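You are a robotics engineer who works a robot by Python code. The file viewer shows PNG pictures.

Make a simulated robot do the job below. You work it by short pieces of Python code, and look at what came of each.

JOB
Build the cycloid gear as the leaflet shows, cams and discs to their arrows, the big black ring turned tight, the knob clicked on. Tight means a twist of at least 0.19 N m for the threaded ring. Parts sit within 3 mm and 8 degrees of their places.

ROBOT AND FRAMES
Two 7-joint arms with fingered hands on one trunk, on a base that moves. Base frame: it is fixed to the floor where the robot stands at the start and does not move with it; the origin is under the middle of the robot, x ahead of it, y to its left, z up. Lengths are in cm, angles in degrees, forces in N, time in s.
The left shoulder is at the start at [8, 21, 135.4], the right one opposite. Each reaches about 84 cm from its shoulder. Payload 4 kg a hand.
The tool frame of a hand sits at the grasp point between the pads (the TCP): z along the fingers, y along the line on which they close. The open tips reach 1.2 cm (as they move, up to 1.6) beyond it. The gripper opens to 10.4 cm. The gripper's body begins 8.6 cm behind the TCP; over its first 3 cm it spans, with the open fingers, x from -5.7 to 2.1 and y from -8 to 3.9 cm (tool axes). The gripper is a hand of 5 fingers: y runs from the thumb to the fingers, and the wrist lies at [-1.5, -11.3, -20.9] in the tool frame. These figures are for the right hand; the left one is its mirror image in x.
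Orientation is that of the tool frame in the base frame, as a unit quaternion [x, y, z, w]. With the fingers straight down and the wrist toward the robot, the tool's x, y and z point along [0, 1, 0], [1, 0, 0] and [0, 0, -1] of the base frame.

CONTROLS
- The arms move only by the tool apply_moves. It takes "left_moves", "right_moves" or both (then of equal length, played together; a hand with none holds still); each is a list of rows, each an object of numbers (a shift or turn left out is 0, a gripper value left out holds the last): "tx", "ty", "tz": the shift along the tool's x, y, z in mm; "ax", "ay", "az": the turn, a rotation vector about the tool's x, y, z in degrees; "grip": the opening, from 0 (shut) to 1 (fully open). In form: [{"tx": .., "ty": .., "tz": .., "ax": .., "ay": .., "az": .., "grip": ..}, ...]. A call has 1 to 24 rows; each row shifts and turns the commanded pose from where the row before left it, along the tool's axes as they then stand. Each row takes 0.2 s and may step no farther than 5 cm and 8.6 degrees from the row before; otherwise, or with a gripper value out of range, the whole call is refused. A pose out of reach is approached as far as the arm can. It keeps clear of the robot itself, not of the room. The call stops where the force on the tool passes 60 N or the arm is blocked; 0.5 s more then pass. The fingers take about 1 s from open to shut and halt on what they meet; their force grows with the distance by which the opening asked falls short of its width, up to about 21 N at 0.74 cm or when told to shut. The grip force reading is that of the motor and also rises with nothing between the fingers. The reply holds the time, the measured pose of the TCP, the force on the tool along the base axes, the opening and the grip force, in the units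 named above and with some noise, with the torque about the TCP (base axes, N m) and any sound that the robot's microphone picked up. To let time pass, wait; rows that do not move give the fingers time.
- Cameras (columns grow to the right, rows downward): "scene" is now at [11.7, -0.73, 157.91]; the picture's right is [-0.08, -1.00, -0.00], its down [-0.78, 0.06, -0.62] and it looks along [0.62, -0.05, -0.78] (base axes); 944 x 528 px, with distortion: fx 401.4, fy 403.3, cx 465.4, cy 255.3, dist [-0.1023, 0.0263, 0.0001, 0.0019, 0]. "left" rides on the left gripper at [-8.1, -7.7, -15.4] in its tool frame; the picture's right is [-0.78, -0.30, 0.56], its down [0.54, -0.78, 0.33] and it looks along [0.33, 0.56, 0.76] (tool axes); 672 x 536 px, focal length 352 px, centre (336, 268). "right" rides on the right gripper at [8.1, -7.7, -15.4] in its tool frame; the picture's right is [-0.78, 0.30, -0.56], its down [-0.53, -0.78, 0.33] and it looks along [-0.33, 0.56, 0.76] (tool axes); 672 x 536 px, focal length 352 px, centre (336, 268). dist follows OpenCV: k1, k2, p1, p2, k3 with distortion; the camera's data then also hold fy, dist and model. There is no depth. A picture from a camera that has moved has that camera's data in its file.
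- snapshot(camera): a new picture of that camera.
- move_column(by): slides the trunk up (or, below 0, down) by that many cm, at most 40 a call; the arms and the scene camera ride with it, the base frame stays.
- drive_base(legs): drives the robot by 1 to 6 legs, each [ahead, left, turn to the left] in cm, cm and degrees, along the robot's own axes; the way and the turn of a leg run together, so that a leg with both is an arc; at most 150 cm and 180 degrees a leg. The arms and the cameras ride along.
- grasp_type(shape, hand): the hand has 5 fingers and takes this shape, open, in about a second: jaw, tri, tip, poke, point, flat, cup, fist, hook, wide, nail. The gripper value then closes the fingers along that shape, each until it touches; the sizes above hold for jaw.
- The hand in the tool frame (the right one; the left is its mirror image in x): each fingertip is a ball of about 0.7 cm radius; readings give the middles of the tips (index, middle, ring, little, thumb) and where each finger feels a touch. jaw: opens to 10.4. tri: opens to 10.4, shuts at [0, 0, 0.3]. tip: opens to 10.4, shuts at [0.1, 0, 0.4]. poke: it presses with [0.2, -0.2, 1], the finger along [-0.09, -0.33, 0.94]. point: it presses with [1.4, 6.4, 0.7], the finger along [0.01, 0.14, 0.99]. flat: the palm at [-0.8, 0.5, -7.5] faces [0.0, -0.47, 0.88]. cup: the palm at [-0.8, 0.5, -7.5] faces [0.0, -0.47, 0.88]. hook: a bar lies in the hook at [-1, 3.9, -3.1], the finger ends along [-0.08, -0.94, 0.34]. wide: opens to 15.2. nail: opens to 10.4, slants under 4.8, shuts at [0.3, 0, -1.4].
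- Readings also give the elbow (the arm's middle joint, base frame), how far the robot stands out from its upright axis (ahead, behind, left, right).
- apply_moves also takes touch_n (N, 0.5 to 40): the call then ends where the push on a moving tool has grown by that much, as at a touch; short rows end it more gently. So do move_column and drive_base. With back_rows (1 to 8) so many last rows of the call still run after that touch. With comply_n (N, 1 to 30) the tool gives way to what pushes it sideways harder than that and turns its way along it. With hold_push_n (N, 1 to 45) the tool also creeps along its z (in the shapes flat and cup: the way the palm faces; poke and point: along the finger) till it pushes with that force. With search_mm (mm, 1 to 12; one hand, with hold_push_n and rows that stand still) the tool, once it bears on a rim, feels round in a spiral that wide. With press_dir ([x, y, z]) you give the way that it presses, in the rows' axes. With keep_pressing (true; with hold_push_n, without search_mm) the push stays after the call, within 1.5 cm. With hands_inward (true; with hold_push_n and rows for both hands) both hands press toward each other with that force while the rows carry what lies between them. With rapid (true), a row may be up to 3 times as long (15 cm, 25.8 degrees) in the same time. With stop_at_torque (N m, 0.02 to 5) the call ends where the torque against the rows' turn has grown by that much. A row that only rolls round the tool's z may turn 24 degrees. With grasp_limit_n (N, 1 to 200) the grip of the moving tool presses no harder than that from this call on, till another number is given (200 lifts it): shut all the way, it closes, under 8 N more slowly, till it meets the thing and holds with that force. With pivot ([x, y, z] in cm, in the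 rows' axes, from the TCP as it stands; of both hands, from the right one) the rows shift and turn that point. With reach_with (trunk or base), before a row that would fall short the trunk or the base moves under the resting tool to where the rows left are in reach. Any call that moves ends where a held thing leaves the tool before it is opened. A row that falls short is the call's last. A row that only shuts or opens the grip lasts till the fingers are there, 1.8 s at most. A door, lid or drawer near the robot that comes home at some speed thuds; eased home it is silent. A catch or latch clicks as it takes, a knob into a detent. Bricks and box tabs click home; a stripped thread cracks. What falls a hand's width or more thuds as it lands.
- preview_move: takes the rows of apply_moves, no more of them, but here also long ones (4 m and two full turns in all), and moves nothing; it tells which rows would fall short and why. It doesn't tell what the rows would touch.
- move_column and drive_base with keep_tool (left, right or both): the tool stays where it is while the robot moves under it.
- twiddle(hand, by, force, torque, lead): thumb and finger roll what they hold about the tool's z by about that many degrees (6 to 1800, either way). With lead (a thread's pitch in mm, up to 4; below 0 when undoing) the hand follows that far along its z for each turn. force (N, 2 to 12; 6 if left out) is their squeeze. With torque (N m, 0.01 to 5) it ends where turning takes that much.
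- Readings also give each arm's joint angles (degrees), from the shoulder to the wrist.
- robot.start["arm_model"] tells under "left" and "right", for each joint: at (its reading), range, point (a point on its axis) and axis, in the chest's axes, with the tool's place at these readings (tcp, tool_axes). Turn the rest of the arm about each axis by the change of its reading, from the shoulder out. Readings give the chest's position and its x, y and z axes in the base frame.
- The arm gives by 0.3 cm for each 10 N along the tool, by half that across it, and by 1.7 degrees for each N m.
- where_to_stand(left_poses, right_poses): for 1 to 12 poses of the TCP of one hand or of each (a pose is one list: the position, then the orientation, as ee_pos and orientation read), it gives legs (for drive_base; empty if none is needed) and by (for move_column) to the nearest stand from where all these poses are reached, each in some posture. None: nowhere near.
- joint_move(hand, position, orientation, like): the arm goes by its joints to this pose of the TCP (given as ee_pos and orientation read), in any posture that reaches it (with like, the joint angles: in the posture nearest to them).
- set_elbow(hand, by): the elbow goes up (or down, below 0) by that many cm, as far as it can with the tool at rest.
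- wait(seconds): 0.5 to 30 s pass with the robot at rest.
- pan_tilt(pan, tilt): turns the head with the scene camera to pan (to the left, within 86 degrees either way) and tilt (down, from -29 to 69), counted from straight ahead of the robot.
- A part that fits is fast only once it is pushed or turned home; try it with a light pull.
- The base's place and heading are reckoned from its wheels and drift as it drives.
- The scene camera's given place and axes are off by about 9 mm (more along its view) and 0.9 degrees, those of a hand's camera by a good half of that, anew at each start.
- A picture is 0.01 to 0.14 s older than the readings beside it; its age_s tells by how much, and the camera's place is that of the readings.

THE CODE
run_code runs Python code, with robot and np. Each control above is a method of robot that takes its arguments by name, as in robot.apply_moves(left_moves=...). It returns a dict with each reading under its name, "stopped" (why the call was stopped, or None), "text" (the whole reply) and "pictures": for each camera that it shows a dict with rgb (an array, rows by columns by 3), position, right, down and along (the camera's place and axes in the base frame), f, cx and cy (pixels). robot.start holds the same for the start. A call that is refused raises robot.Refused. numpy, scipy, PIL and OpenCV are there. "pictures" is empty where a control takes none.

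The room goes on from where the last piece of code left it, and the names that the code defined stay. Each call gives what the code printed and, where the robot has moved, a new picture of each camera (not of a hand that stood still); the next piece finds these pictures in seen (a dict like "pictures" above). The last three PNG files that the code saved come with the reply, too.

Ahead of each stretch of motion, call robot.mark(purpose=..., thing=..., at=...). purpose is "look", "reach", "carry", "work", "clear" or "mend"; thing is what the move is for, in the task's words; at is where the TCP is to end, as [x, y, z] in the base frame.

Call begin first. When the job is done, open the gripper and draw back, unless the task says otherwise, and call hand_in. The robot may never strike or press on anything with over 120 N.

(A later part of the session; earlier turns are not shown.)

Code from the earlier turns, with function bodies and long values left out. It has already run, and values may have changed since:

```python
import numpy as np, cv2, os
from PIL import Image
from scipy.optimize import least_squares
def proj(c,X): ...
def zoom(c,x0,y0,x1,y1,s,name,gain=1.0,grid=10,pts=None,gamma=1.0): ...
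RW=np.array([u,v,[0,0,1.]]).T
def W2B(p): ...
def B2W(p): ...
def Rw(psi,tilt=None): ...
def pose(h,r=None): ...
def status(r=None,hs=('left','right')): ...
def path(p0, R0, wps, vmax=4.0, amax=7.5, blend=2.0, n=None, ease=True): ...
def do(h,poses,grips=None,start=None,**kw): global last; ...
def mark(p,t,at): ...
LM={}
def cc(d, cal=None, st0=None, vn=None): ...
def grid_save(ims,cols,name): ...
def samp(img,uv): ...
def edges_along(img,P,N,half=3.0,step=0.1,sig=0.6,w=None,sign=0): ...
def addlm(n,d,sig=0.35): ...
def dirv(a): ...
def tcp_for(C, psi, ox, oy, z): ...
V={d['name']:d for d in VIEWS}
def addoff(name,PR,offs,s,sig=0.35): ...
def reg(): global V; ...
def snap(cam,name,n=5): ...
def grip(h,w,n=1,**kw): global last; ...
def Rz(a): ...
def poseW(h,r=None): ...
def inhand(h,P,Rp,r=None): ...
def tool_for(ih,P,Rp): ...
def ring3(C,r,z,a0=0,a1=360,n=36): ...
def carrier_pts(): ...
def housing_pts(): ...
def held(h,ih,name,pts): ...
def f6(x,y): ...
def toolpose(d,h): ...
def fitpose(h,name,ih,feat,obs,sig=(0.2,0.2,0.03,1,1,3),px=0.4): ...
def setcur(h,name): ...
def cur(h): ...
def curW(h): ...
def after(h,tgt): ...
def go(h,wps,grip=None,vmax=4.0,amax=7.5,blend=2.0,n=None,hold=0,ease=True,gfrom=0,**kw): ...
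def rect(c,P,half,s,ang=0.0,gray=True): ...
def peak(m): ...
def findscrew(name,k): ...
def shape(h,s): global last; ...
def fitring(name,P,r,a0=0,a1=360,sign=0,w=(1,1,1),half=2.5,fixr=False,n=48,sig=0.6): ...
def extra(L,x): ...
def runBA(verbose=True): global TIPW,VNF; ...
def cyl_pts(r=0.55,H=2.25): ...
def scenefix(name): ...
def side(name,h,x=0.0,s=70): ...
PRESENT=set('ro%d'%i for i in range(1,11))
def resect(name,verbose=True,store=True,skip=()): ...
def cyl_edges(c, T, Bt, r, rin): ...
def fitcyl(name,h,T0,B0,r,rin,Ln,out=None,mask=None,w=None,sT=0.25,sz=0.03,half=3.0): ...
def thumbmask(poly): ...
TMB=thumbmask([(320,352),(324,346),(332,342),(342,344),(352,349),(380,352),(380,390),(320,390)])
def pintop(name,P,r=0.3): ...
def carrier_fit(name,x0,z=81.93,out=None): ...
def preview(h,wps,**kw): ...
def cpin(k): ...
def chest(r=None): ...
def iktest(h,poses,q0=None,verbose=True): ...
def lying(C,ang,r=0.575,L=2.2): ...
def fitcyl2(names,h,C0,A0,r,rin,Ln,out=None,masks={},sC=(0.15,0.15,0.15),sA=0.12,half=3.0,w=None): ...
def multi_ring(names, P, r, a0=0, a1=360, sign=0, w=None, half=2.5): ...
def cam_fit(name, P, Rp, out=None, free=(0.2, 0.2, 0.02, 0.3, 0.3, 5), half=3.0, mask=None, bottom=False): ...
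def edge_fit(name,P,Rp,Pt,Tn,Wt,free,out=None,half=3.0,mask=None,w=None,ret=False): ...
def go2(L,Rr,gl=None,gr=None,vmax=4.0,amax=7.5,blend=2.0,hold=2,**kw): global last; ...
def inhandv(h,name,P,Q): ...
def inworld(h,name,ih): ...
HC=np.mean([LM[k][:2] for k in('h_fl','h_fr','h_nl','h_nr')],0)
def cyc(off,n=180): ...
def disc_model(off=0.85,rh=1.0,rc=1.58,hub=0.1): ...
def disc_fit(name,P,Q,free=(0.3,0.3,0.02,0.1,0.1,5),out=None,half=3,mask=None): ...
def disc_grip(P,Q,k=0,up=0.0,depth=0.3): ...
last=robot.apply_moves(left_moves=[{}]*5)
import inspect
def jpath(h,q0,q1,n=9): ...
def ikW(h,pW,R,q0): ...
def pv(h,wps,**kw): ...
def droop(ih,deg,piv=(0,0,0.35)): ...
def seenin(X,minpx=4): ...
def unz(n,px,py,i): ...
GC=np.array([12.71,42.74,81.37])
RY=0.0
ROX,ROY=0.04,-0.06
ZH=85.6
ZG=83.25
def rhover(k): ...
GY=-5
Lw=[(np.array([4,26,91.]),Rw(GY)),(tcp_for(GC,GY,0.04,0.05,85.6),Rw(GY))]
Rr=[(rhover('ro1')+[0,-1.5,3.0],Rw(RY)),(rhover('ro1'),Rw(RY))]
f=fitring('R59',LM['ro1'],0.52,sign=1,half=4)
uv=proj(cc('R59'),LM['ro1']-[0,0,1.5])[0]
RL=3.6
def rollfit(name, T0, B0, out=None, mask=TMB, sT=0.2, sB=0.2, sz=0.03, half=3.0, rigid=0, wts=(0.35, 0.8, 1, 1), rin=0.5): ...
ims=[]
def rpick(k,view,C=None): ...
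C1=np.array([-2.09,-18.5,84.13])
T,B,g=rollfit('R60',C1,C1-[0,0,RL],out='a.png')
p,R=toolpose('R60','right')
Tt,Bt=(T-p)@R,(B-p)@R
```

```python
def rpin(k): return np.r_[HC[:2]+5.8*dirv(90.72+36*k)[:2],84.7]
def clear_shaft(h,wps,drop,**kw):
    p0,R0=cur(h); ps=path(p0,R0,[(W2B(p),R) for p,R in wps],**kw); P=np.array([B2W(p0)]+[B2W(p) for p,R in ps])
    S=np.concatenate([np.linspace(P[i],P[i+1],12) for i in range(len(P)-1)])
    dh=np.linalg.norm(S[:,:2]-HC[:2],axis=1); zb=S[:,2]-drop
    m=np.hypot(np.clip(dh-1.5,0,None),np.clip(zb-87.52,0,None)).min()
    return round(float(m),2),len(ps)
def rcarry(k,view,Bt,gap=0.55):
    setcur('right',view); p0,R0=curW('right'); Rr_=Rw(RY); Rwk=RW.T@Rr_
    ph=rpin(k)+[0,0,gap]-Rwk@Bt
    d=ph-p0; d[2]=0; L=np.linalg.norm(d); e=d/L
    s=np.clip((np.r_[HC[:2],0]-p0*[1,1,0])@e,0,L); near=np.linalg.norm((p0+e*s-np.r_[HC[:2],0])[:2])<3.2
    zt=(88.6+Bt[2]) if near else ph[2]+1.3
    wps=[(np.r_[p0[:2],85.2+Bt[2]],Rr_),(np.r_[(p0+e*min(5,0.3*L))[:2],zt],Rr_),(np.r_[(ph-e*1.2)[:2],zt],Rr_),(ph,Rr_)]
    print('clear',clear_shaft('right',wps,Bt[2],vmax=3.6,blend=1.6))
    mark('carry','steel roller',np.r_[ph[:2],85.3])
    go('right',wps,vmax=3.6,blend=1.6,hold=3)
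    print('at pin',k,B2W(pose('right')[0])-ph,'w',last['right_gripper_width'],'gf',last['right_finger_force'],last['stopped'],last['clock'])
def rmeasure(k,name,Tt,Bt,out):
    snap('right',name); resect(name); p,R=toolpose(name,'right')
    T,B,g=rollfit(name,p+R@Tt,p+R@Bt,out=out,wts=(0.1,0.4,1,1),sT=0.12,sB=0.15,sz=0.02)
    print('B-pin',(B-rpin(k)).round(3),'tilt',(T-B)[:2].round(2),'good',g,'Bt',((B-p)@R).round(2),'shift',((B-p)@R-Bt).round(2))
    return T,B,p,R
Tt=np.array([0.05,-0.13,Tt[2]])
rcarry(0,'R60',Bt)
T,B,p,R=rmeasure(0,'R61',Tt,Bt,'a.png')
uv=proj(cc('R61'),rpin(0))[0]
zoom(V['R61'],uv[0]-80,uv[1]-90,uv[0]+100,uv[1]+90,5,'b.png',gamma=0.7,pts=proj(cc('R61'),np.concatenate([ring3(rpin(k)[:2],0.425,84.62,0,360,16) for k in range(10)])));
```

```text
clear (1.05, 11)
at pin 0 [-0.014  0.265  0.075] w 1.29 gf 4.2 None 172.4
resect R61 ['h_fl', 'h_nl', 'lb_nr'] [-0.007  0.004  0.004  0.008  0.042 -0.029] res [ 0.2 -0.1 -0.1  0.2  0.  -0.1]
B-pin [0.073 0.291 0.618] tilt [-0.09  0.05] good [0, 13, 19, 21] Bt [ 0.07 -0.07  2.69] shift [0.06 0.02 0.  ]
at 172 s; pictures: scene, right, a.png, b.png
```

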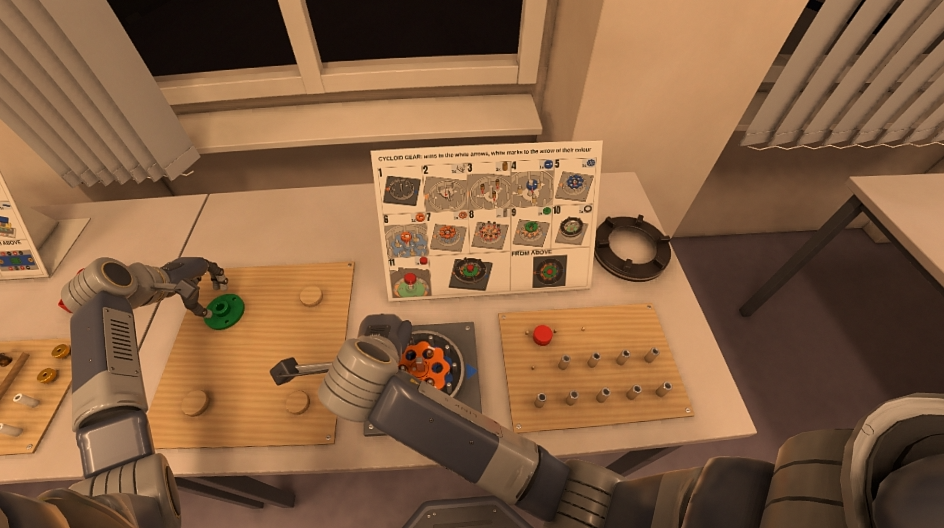

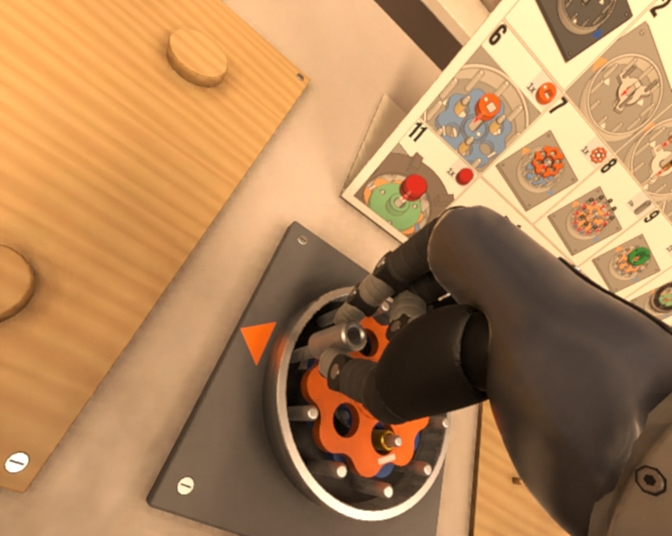

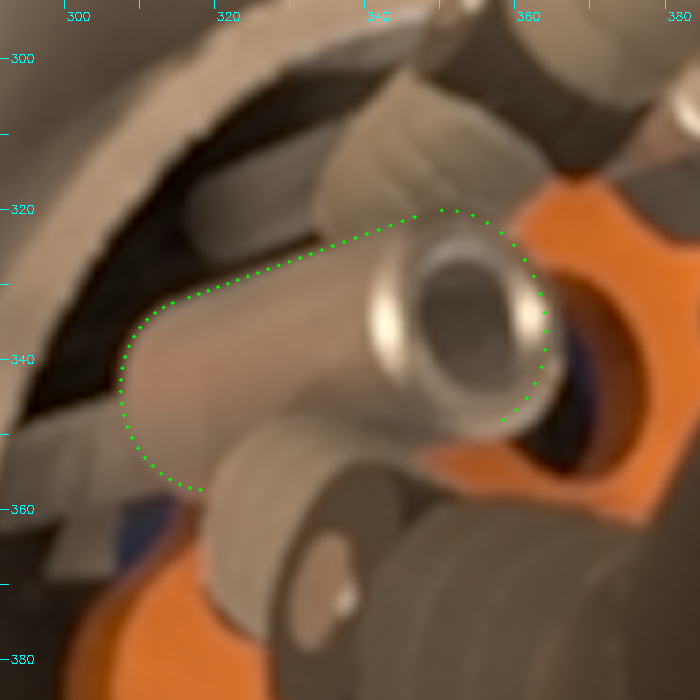

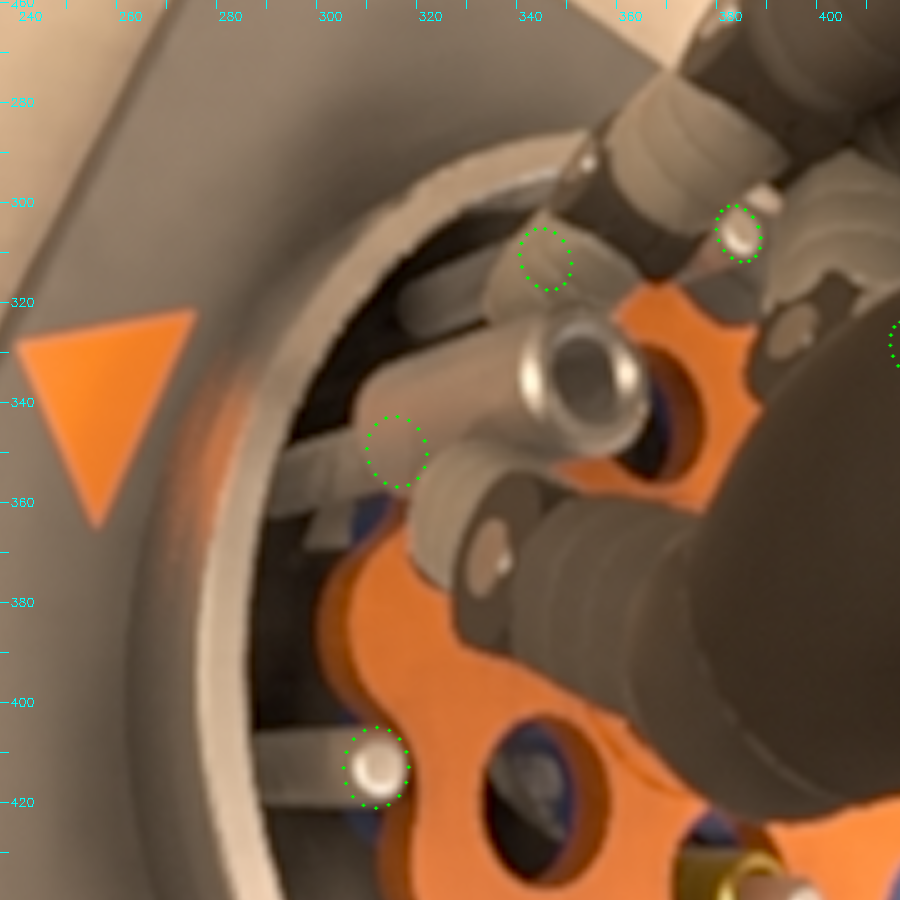

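```python
def rnudge(view,B,k,gap,gain=1.0,n=2,hold=1):
    setcur('right',view); p0,R0=curW('right'); e=B-rpin(k)
    go('right',[(p0+np.r_[-gain*e[:2],gap-e[2]],RW@R0)],n=n,hold=hold,ease=False)
Bt=(B-p)@R; Tt=(T-p)@R
rnudge('R61',B,0,0.22)
T,B,p,R=rmeasure(0,'R62',Tt,Bt,'a.png'); print(last['right_contact_force'],last['clock'])
```

```text
resect R62 ['h_nl'] [ 0.002  0.007 -0.003  0.067 -0.008  0.033] res [ 0.1 -0. ]
B-pin [-0.098 -0.11   0.372] tilt [-0.1   0.05] good [0, 11, 19, 21] Bt [ 0.07 -0.1   2.69] shift [ 0.   -0.03 -0.  ]
[0.0, 0.3, -0.6] 173.1
at 173 s; pictures: scene, right, a.png
```

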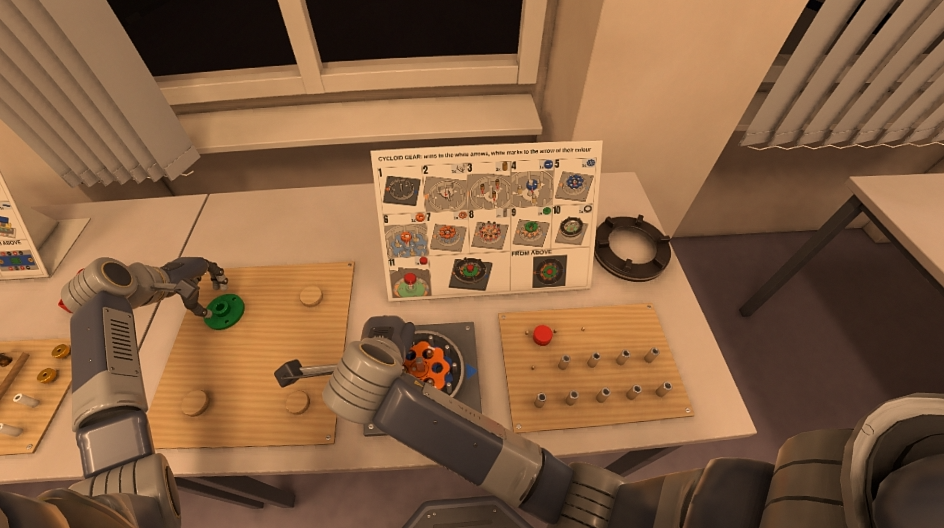

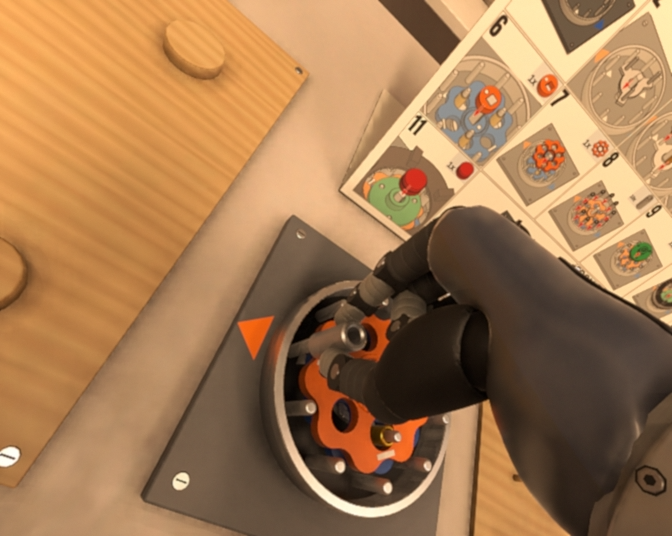

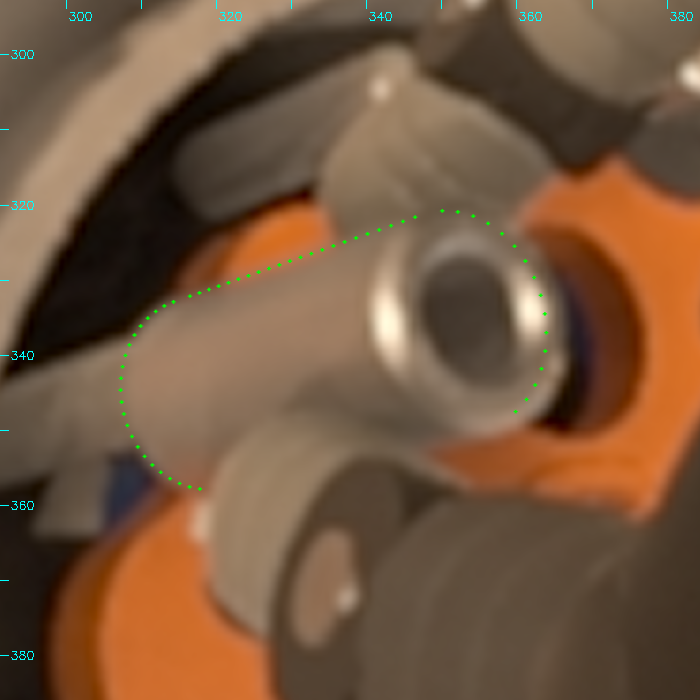

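```python
def rinsert(view,B,k,zend=85.3):
    setcur('right',view); p0,R0=curW('right'); e=B-rpin(k); Rb=RW@R0
    q=p0-np.r_[0.9*e[:2],0]
    zs=[p0[2]-max(0,e[2]-0.15),p0[2]-e[2]-0.1,p0[2]-e[2]-0.4]
    rest=zs[-1]-zend; nr=int(np.ceil(rest/0.48)); zs+=[zs[-1]-rest*(i+1)/nr for i in range(nr)]
    poses=[(W2B(np.r_[q[:2],z]),Rb) for z in zs]
    do('right',poses,start=cur('right'),touch_n=2.5); after('right',poses[-1])
    pm=B2W(pose('right')[0]); print('inserted to',pm.round(2),'F',last['right_contact_force'],'w',last['right_gripper_width'],'gf',last['right_finger_force'],(last['stopped'] or '')[:30],last['clock'])
    return pm
Bt=(B-p)@R; Tt=(T-p)@R
pm=rinsert('R62',B,0)
T,B,p,R=rmeasure(0,'R63',Tt,Bt,'a.png')
```

```text
inserted to [-2.36  7.27 85.15] F [0.0, 0.0, -0.9] w 1.26 gf 4.9  174.9
resect R63 ['h_nl', 'lb_fr'] [-0.007  0.004 -0.01   0.09   0.081  0.009] res [ 0.1  0.1 -0.1  0.1]
B-pin [-0.073 -0.098 -2.276] tilt [0.   0.25] good [0, 12, 14, 7] Bt [-0.01 -0.15  2.68] shift [-0.08 -0.05 -0.01]
at 175 s; pictures: scene, right, a.png
```

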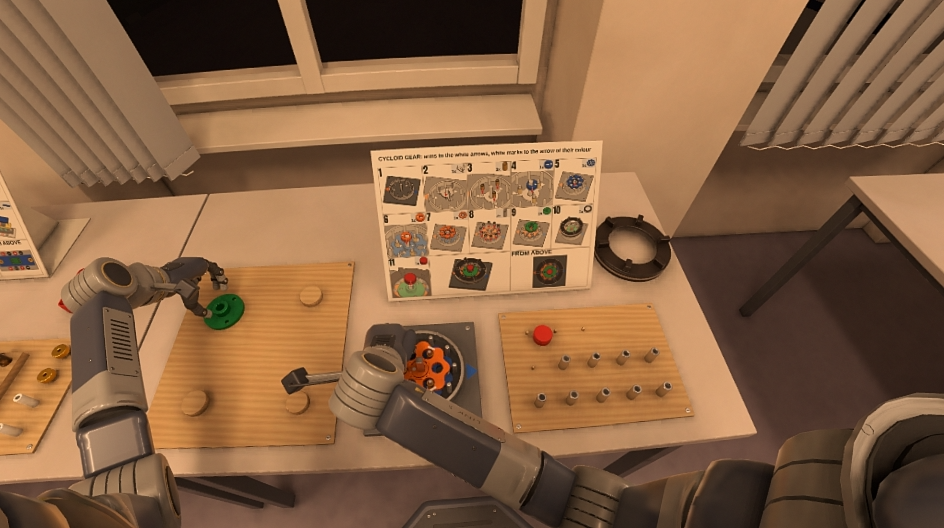

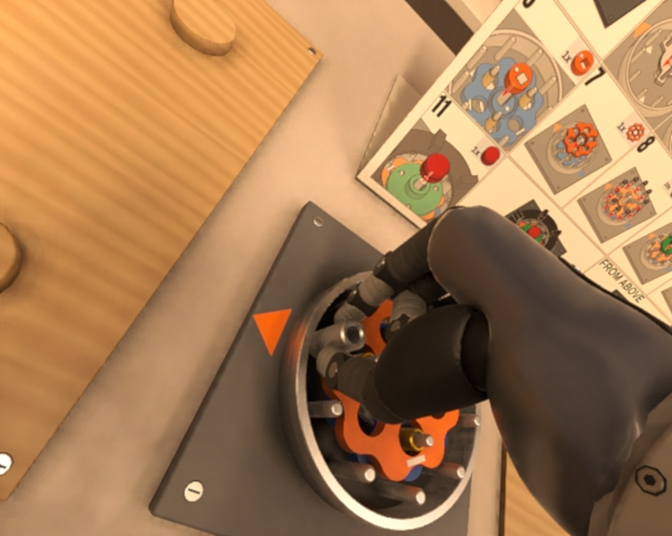

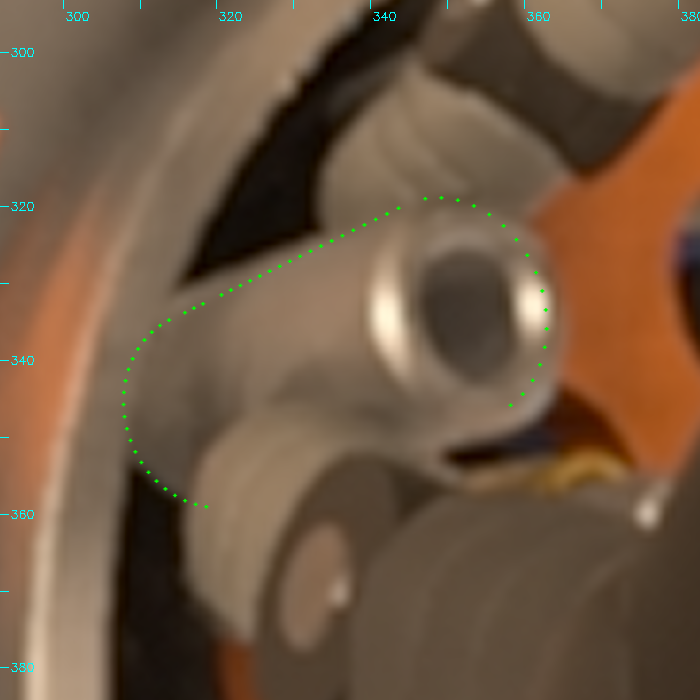

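```python
ZG=83.45; NV=[64]
def nv(pre='R'):
    NV[0]+=1; return '%s%d'%(pre,NV[0]-1)
def rrelease_next(view,k):
    if view: setcur('right',view)
    p0,R0=curW('right'); Rr_=Rw(RY)
    mark('clear','steel roller',p0+[0,0,2.5])
    grip('right',2.35,n=1)
    pg=tcp_for(LM[k],RY,ROX,ROY-0.06,ZG)
    d=pg-p0; d[2]=0; L=np.linalg.norm(d); e=d/L
    s=np.clip((np.r_[HC[:2],0]-p0*[1,1,0])@e,0,L); near=np.linalg.norm((p0+e*s-np.r_[HC[:2],0])[:2])<4.0
    zt=90.0 if near else 88.3
    wps=[(np.r_[p0[:2],zt-0.6],Rr_),(np.r_[(p0+e*2.5)[:2],zt],Rr_),(np.r_[(p0+e*max(s+2.5,0.5*L))[:2],zt],Rr_),(np.r_[pg[:2],87.2],Rr_),(pg,Rr_)]
    print('clear',clear_shaft('right',wps,1.3,vmax=3.6,blend=1.6))
    mark('reach','steel roller',pg)
    go('right',wps,vmax=3.6,blend=1.6,hold=2,grip=2.7)
    print('at',k,B2W(pose('right')[0])-pg,'w',last['right_gripper_width'],last['right_contact_force'],last['stopped'],last['clock'])
def rlook(k,out):
    name=nv(); snap('right',name); resect(name,skip=(k,)); p,R=toolpose(name,'right')
    T,B,g=rollfit(name,LM[k],LM[k]-[0,0,RL],out=out,rigid=0.03,sT=0.06,sB=0.06,wts=(0.1,0.4,1,1),mask=None)
    C=np.r_[0.5*(B[:2]+LM[k][:2]),84.13]; Ct=(C-[0,0,1]-p)@R
    print('roller in tool',Ct.round(2),'dLM',(B-LM[k])[:2].round(2),g)
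    return name,C,Ct
rrelease_next('R63','ro6')
name,C,Ct=rlook('ro6','a.png')
snap('scene','S64'); uv=proj(cc('S64'),np.r_[HC[:2],84])[0]; zoom(V['S64'],uv[0]-55,uv[1]-55,uv[0]+55,uv[1]+55,8,'b.png',gamma=0.7);
```

```text
clear (1.18, 11)
at ro6 [-0.127 -0.227 -0.02 ] w 2.57 [0.3, 0.1, -0.6] None 178.9
resect R64 ['h_nr', 'rb_fl', 'rb_nl'] [-0.002  0.015  0.007  0.11   0.026  0.06 ] res [ 0.2  0.   0.4 -0.1 -0.2  0. ]
roller in tool [ 0.22 -0.15  0.33] dLM [-0.03  0.  ] [0, 14, 25, 18]
at 179 s; pictures: scene, right, a.png, b.png
```

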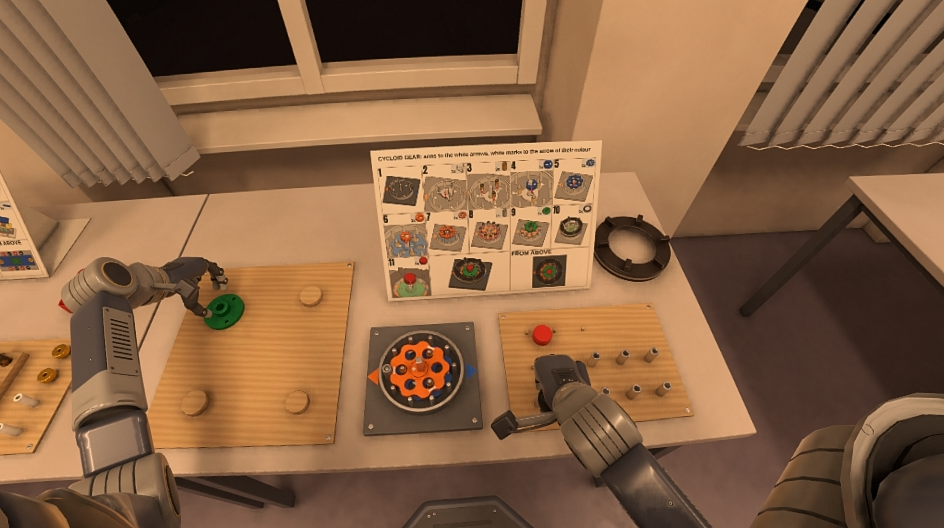

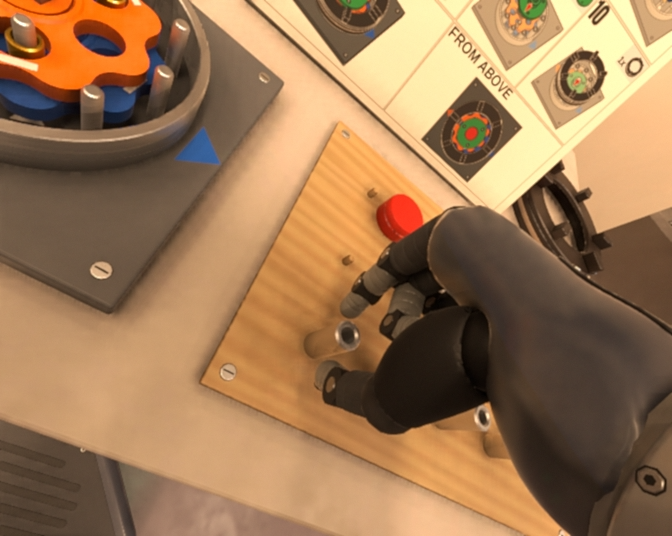

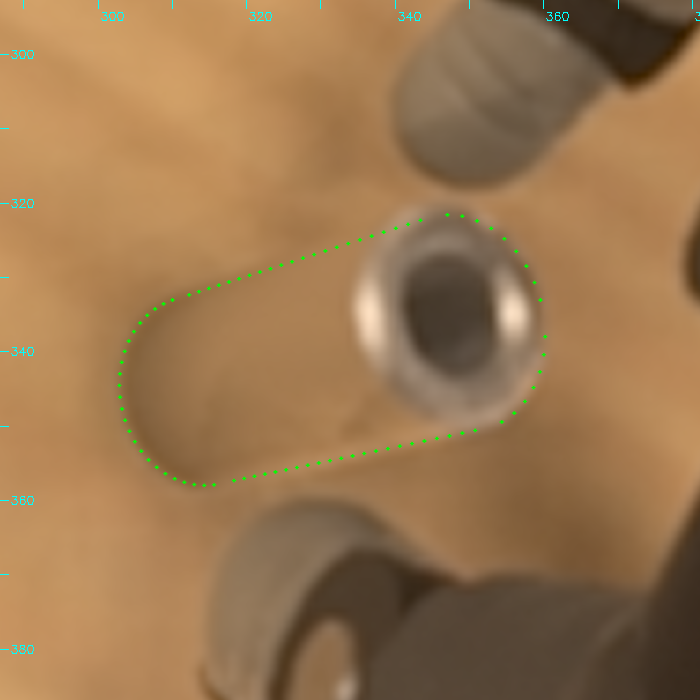

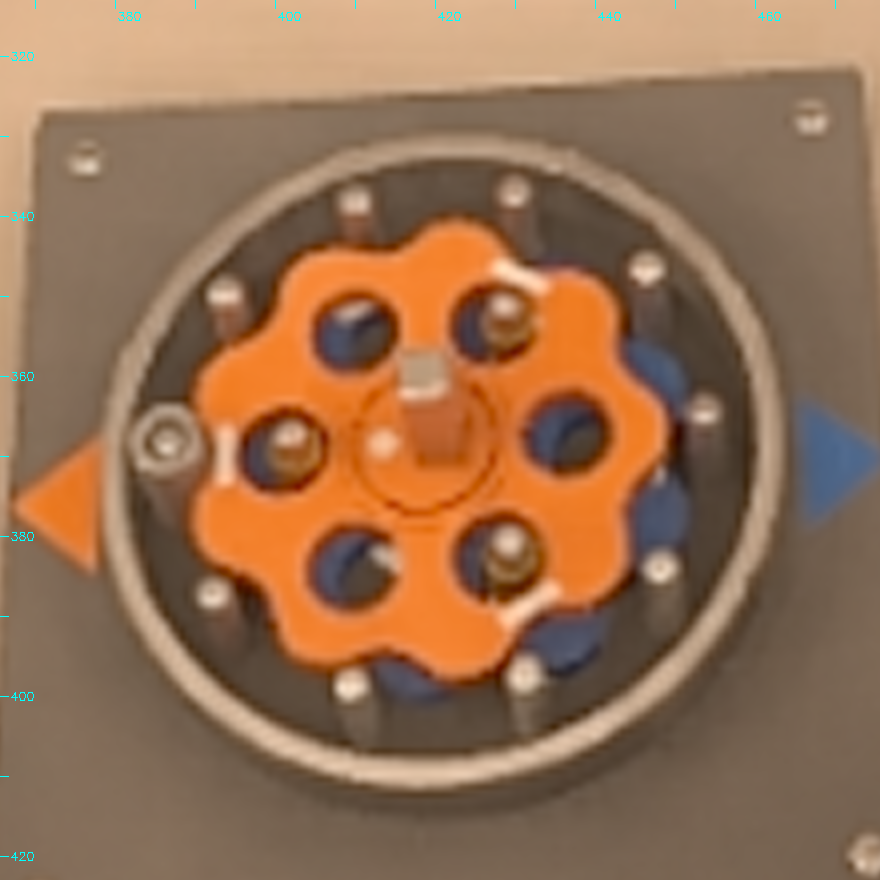

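```python
DONEP=[0]
def rclose(k,view,Ct,ims):
    global last
    setcur('right',view); p0,R0=curW('right'); e=Ct[:2]-np.array([0.05,-0.13])
    if np.linalg.norm(e)>0.1:
        go('right',[(p0+R0@np.r_[0.85*e,0],RW@R0)],n=1,ease=False,grip=2.2)
    grip('right',0,n=2,grasp_limit_n=4.5)
    if last['right_finger_force']<3.2: grip('right',0,n=1,grasp_limit_n=4.5)
    PRESENT.discard(k)
    ok=last['right_finger_force']>3.2 and 0.9<last['right_gripper_width']<1.6
    name=nv(); snap('right',name); resect(name); p,R=toolpose(name,'right')
    T,B,g=rollfit(name,p+R@[0.05,-0.13,0]+[0,0,84.13-p[2]],LM[k]-[0,0,RL],out=ims,wts=(0.1,0.4,1,1),sT=0.08,sB=0.08,sz=0.01)
    Tt,Bt=(T-p)@R,(B-p)@R
    print('held',k,'w',last['right_gripper_width'],'gf',last['right_finger_force'],'Tt',Tt.round(2),'Bt',Bt.round(2),g)
    return ok,name,Tt,Bt
def rplace(k,view,Tt,Bt,ims,zend=85.35):
    rcarry(k,view,Bt)
    if last['stopped']: return False,None
    name=nv(); T,B,p,R=rmeasure(k,name,Tt,Bt,ims); Bt=(B-p)@R; Tt=(T-p)@R; e=B-rpin(k)
    if np.linalg.norm(e[:2])>0.7 or np.linalg.norm((T-B)[:2])>0.45: return False,name
    if np.linalg.norm(e[:2])>0.09:
        rnudge(name,B,k,0.22,gain=0.8)
        name=nv(); T,B,p,R=rmeasure(k,name,Tt,Bt,ims); e=B-rpin(k)
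        if np.linalg.norm(e[:2])>0.25: return False,name
    pm=rinsert(name,B,k,zend)
    name=nv(); snap('right',name); resect(name,verbose=False)
    ims.append(zoom(V[name],270,270,410,410,5,None,gamma=0.7))
    return (last['stopped'] is None and pm[2]<zend+0.3),name
ims=[]
ok,name,Tt,Bt=rclose('ro6',name,Ct,ims)
if ok: ok,name=rplace(9,name,Tt,Bt,ims)
print(ok,name); grid_save(ims,2,'a.png')
```

```text
resect R65 ['h_nr', 'rb_fl', 'rb_nl'] [-0.004 -0.003 -0.006 -0.012  0.064  0.073] res [ 0.1  0.1 -0.4 -0.  -0.1 -0. ]
held ro6 w 0.87 gf 4.9 Tt [ 0.15 -0.07 -0.6 ] Bt [-0.   -0.13  3.  ] [0, 7, 22, 20]
False R65
at 181 s; pictures: scene, right, a.png
```

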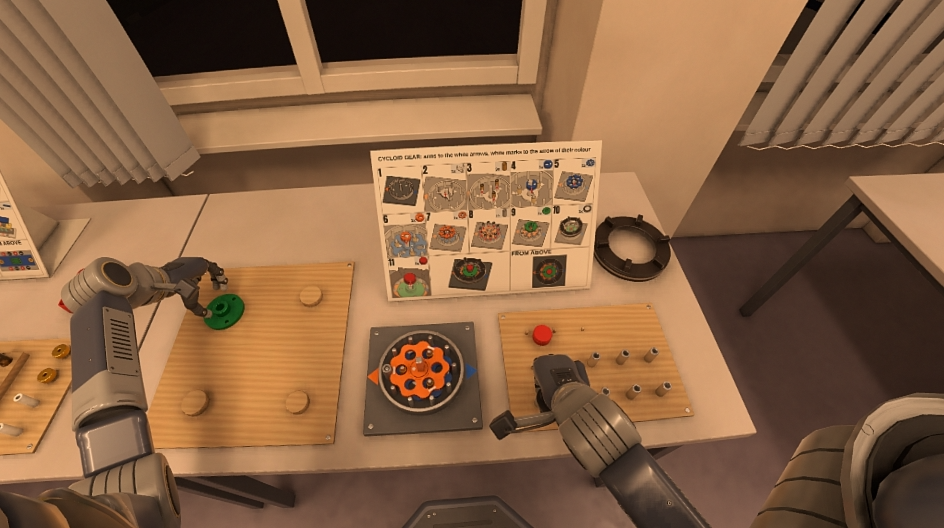

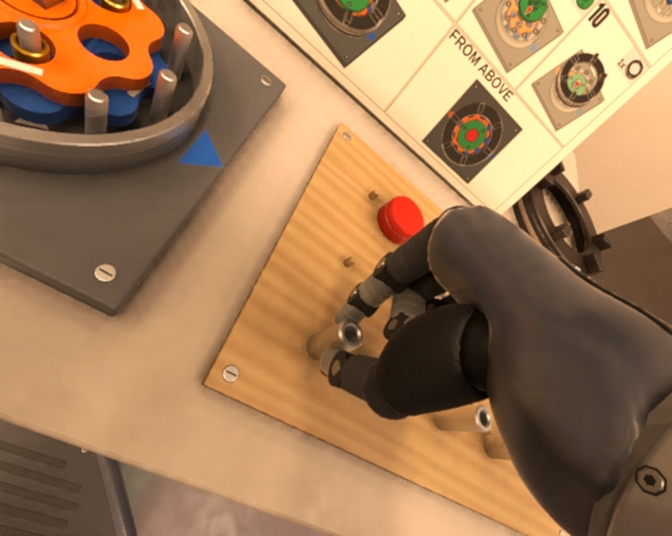

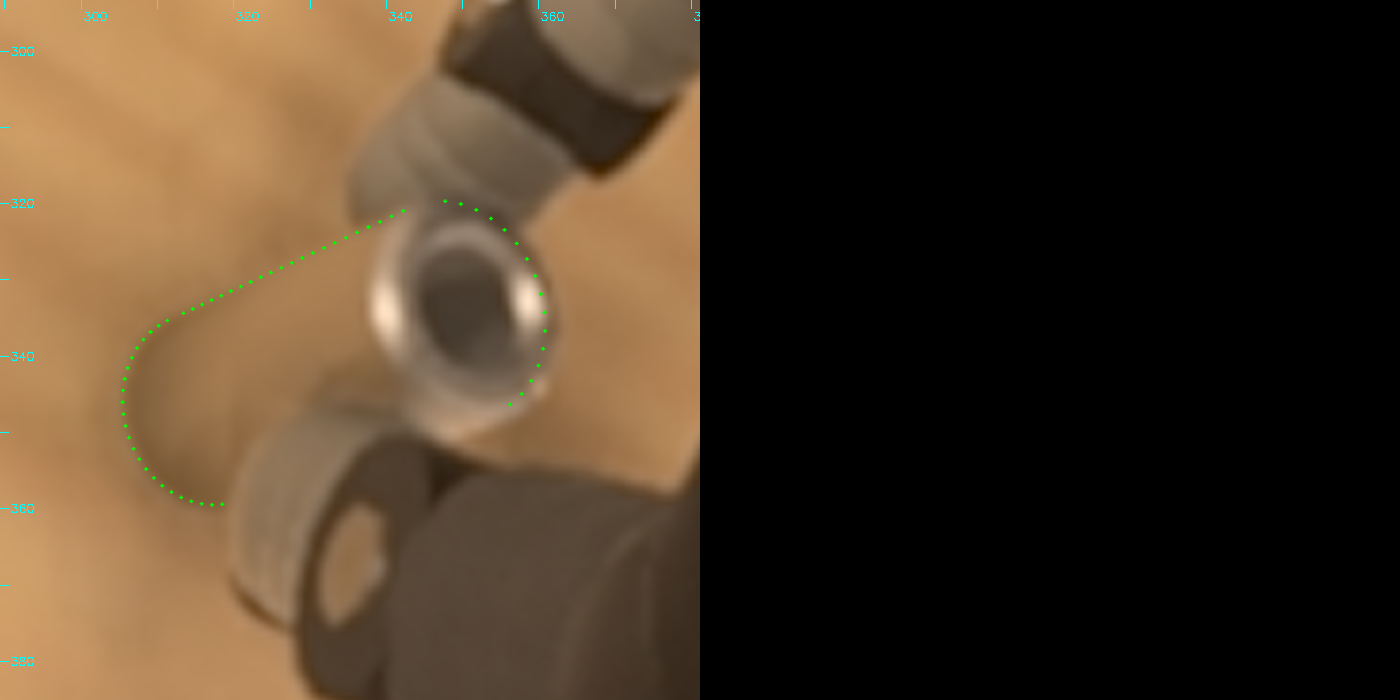

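```python
print(last['right_fingertips'],last.get('right_touch'))
ims=[]
ok,name=rplace(9,name,Tt,Bt,ims)
print(ok,name); grid_save(ims,3,'a.png')
```

```text
[[0.0, 1.19, 0.54], [-0.87, -0.33, -5.33], [-2.55, -0.69, -6.09], [-3.6, -0.89, -6.67], [0.0, -1.39, 0.32]] [[0.17, 0.76, 0.35], None, None, None, [0.0, -0.83, 0.32]]
clear (1.07, 11)
at pin 9 [-0.052  0.262 -0.09 ] w 0.77 gf 4.2 None 183.8
resect R66 ['h_fl', 'lb_fr'] [-0.014  0.    -0.001 -0.005  0.097  0.023] res [-0.1  0.1  0.1  0.3]
B-pin [-0.129  0.318  0.45 ] tilt [0.21 0.03] good [0, 14, 21, 18] Bt [ 0.12 -0.17  3.  ] shift [ 0.12 -0.04 -0.  ]
resect R67 ['h_fl', 'lb_fr'] [-0.004  0.003 -0.     0.019  0.018  0.016] res [ 0.1 -0.   0.   0.1]
B-pin [-0.085 -0.024  0.264] tilt [0.22 0.04] good [0, 12, 23, 19] Bt [ 0.12 -0.18  3.  ] shift [ 0.   -0.01 -0.  ]
inserted to [ 1.27  6.03 85.26] F [-1.9, -0.4, 1.3] w 0.69 gf 4.5  186.6
True R68
at 187 s; pictures: scene, right
```

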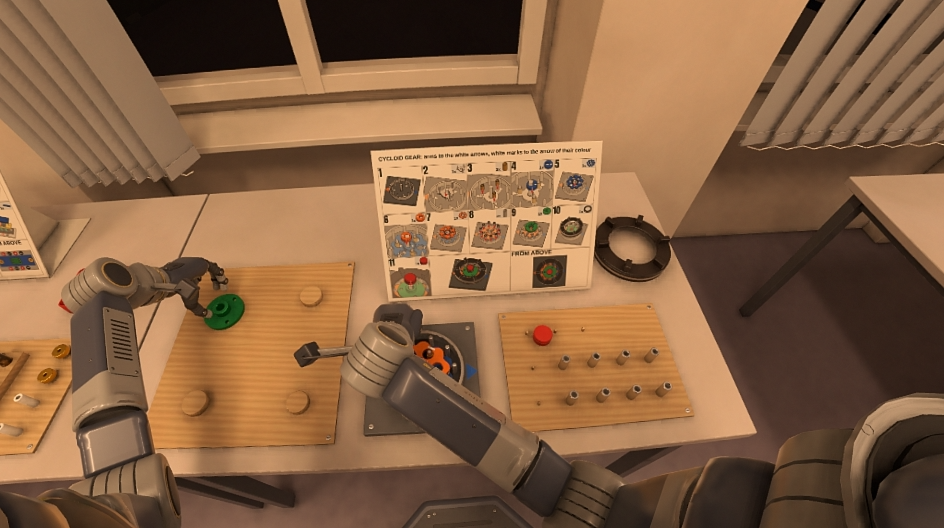

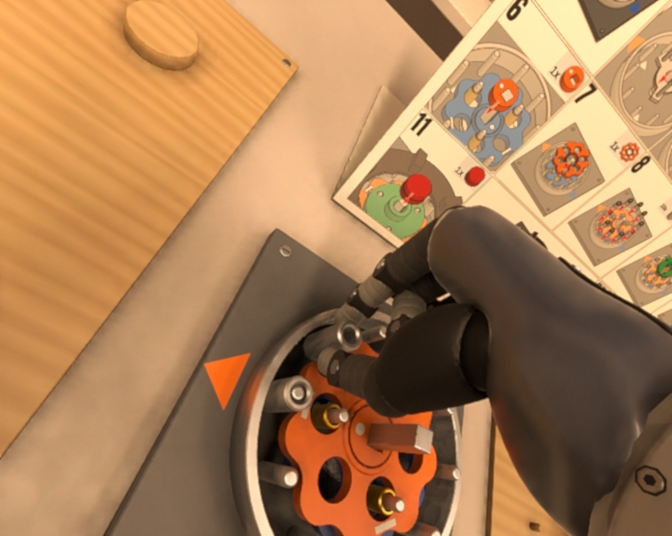

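```python
DONEP=[0,9]
src=inspect.getsource(rclose).replace("0.9<last['right_gripper_width']<1.6","0.5<last['right_gripper_width']<1.7"); exec(src)
def rcarry(k,view,Bt,gap=0.55):
    setcur('right',view); p0,R0=curW('right'); Rr_=Rw(RY); Rwk=RW.T@Rr_
    ph=rpin(k)+[0,0,gap]-Rwk@(Bt+[0.06,-0.02,0])
    d=ph-p0; d[2]=0; L=np.linalg.norm(d); e=d/L; ph=ph-0.17*e
    s=np.clip((np.r_[HC[:2],0]-p0*[1,1,0])@e,0,L); near=np.linalg.norm((p0+e*s-np.r_[HC[:2],0])[:2])<3.2
    zt=(88.6+Bt[2]) if near else ph[2]+1.3
    wps=[(np.r_[p0[:2],85.2+Bt[2]],Rr_),(np.r_[(p0+e*min(5,0.3*L))[:2],zt],Rr_),(np.r_[(ph-e*1.2)[:2],zt],Rr_),(ph,Rr_)]
    cl=clear_shaft('right',wps,Bt[2],vmax=3.6,blend=1.6); print('clear',cl); assert cl[0]>0.6
    mark('carry','steel roller',np.r_[ph[:2],85.3])
    go('right',wps,vmax=3.6,blend=1.6,hold=3)
    print('at pin',k,B2W(pose('right')[0])-ph,'w',last['right_gripper_width'],'gf',last['right_finger_force'],last['stopped'],last['clock'])
def rrelease_next(view,k):
    if view: setcur('right',view)
    p0,R0=curW('right'); Rr_=Rw(RY)
    mark('clear','steel roller',p0+[0,0,2.5])
    grip('right',2.3,n=1)
    pg=tcp_for(LM[k],RY,0.05,-0.13,ZG)
    d=pg-p0; d[2]=0; L=np.linalg.norm(d); e=d/L; pg=pg-0.15*e
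    s=np.clip((np.r_[HC[:2],0]-p0*[1,1,0])@e,0,L); near=np.linalg.norm((p0+e*s-np.r_[HC[:2],0])[:2])<4.6
    zt=90.0 if near else 88.3
    wps=[(np.r_[p0[:2],zt-0.6],Rr_),(np.r_[(p0+e*2.5)[:2],zt],Rr_),(np.r_[(p0+e*max(s+2.5,0.5*L))[:2],zt],Rr_),(np.r_[pg[:2],87.2],Rr_),(pg,Rr_)]
    cl=clear_shaft('right',wps,1.3,vmax=3.6,blend=1.6); print('clear',cl); assert cl[0]>0.6
    mark('reach','steel roller',pg)
    go('right',wps,vmax=3.6,blend=1.6,hold=2,grip=2.7)
    print('at',k,B2W(pose('right')[0])-pg,'w',last['right_gripper_width'],last['right_contact_force'],last['stopped'],last['clock'])
def small(ims,out,cols=3,s=450):
    ims=[cv2.resize(i,(s,s),interpolation=cv2.INTER_AREA) for i in ims]
    while len(ims)%cols: ims.append(np.zeros((s,s,3),np.uint8))
    Image.fromarray(np.vstack([np.hstack(ims[i:i+cols]) for i in range(0,len(ims),cols)])).save(out)
def housing_view(ims):
    n=nv('S'); snap('scene',n); uv=proj(cc(n),np.r_[HC[:2],84])[0]; ims.append(zoom(V[n],uv[0]-48,uv[1]-48,uv[0]+48,uv[1]+48,7,None,gamma=0.7,grid=0))
def rcycle(view,ro,k,out,zend=85.35):
    ims=[]
    try:
        rrelease_next(view,ro)
        if last['stopped']: return False,None
        name,C,Ct=rlook(ro,ims); housing_view(ims)
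        if np.linalg.norm(Ct[:2]-[0.05,-0.13])>0.5: return False,name
        ok,name,Tt,Bt=rclose(ro,name,Ct,ims); globals().update(Tt=Tt,Bt=Bt)
        if not ok: return False,name
        ok,name=rplace(k,name,Tt,Bt,ims,zend)
        if ok: DONEP.append(k)
        return ok,name
    finally:
        if ims: small(ims,out)
ok,name=rcycle(name,'ro2',1,'a.png',zend=85.55); print(ok,name)
```

```text
clear (1.91, 12)
at ro2 [ 0.027 -0.127  0.02 ] w 2.76 [-0.1, -0.1, -0.4] None 191.1
resect R69 ['h_fr', 'rb_fl', 'ro7', 'ro8'] [-0.003  0.013  0.014  0.063 -0.056 -0.122] res [ 0.1 -0.1  0.2  0.  -0.3 -0.1  0.2  0.2]
roller in tool [-0.   -0.29  0.29] dLM [-0.01  0.02] [0, 9, 24, 22]
resect R71 ['h_fr', 'rb_fl', 'ro7', 'ro8'] [-0.012  0.001 -0.035  0.071  0.076 -0.086] res [-0.3  0.  -0.   0.2 -0.1 -0.2  0.4  0.1]
held ro2 w 1.36 gf 4.6 Tt [ 0.21 -0.03 -0.69] Bt [ 0.05 -0.1   2.91] [0, 9, 23, 16]
clear (1.64, 12)
at pin 1 [ 0.029 -0.033 -0.019] w 1.33 gf 2.5 None 196.5
resect R72 ['h_nl', 'h_nr', 'lb_nr'] [-0.008  0.01  -0.005  0.061  0.015 -0.076] res [-0.1  0.1  0.2  0.   0.  -0.1]
B-pin [-0.01  -0.166  0.499] tilt [0.12 0.15] good [0, 12, 22, 22] Bt [ 0.1  -0.13  2.91] shift [ 0.05 -0.03 -0.  ]
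resect R73 ['h_nl', 'h_nr', 'lb_nr'] [ 0.004  0.003 -0.001  0.019  0.022  0.14 ] res [-0.   0.1 -0.1 -0.1  0.1 -0. ]
B-pin [ 0.1   -0.044  0.193] tilt [0.1  0.15] good [0, 11, 22, 22] Bt [ 0.08 -0.12  2.9 ] shift [-0.01  0.02 -0.  ]
inserted to [-5.77  6.04 85.52] F [-0.7, -0.6, 0.3] w 1.33 gf 2.9  199.2
True R74
at 199 s; pictures: scene, right, a.png
```

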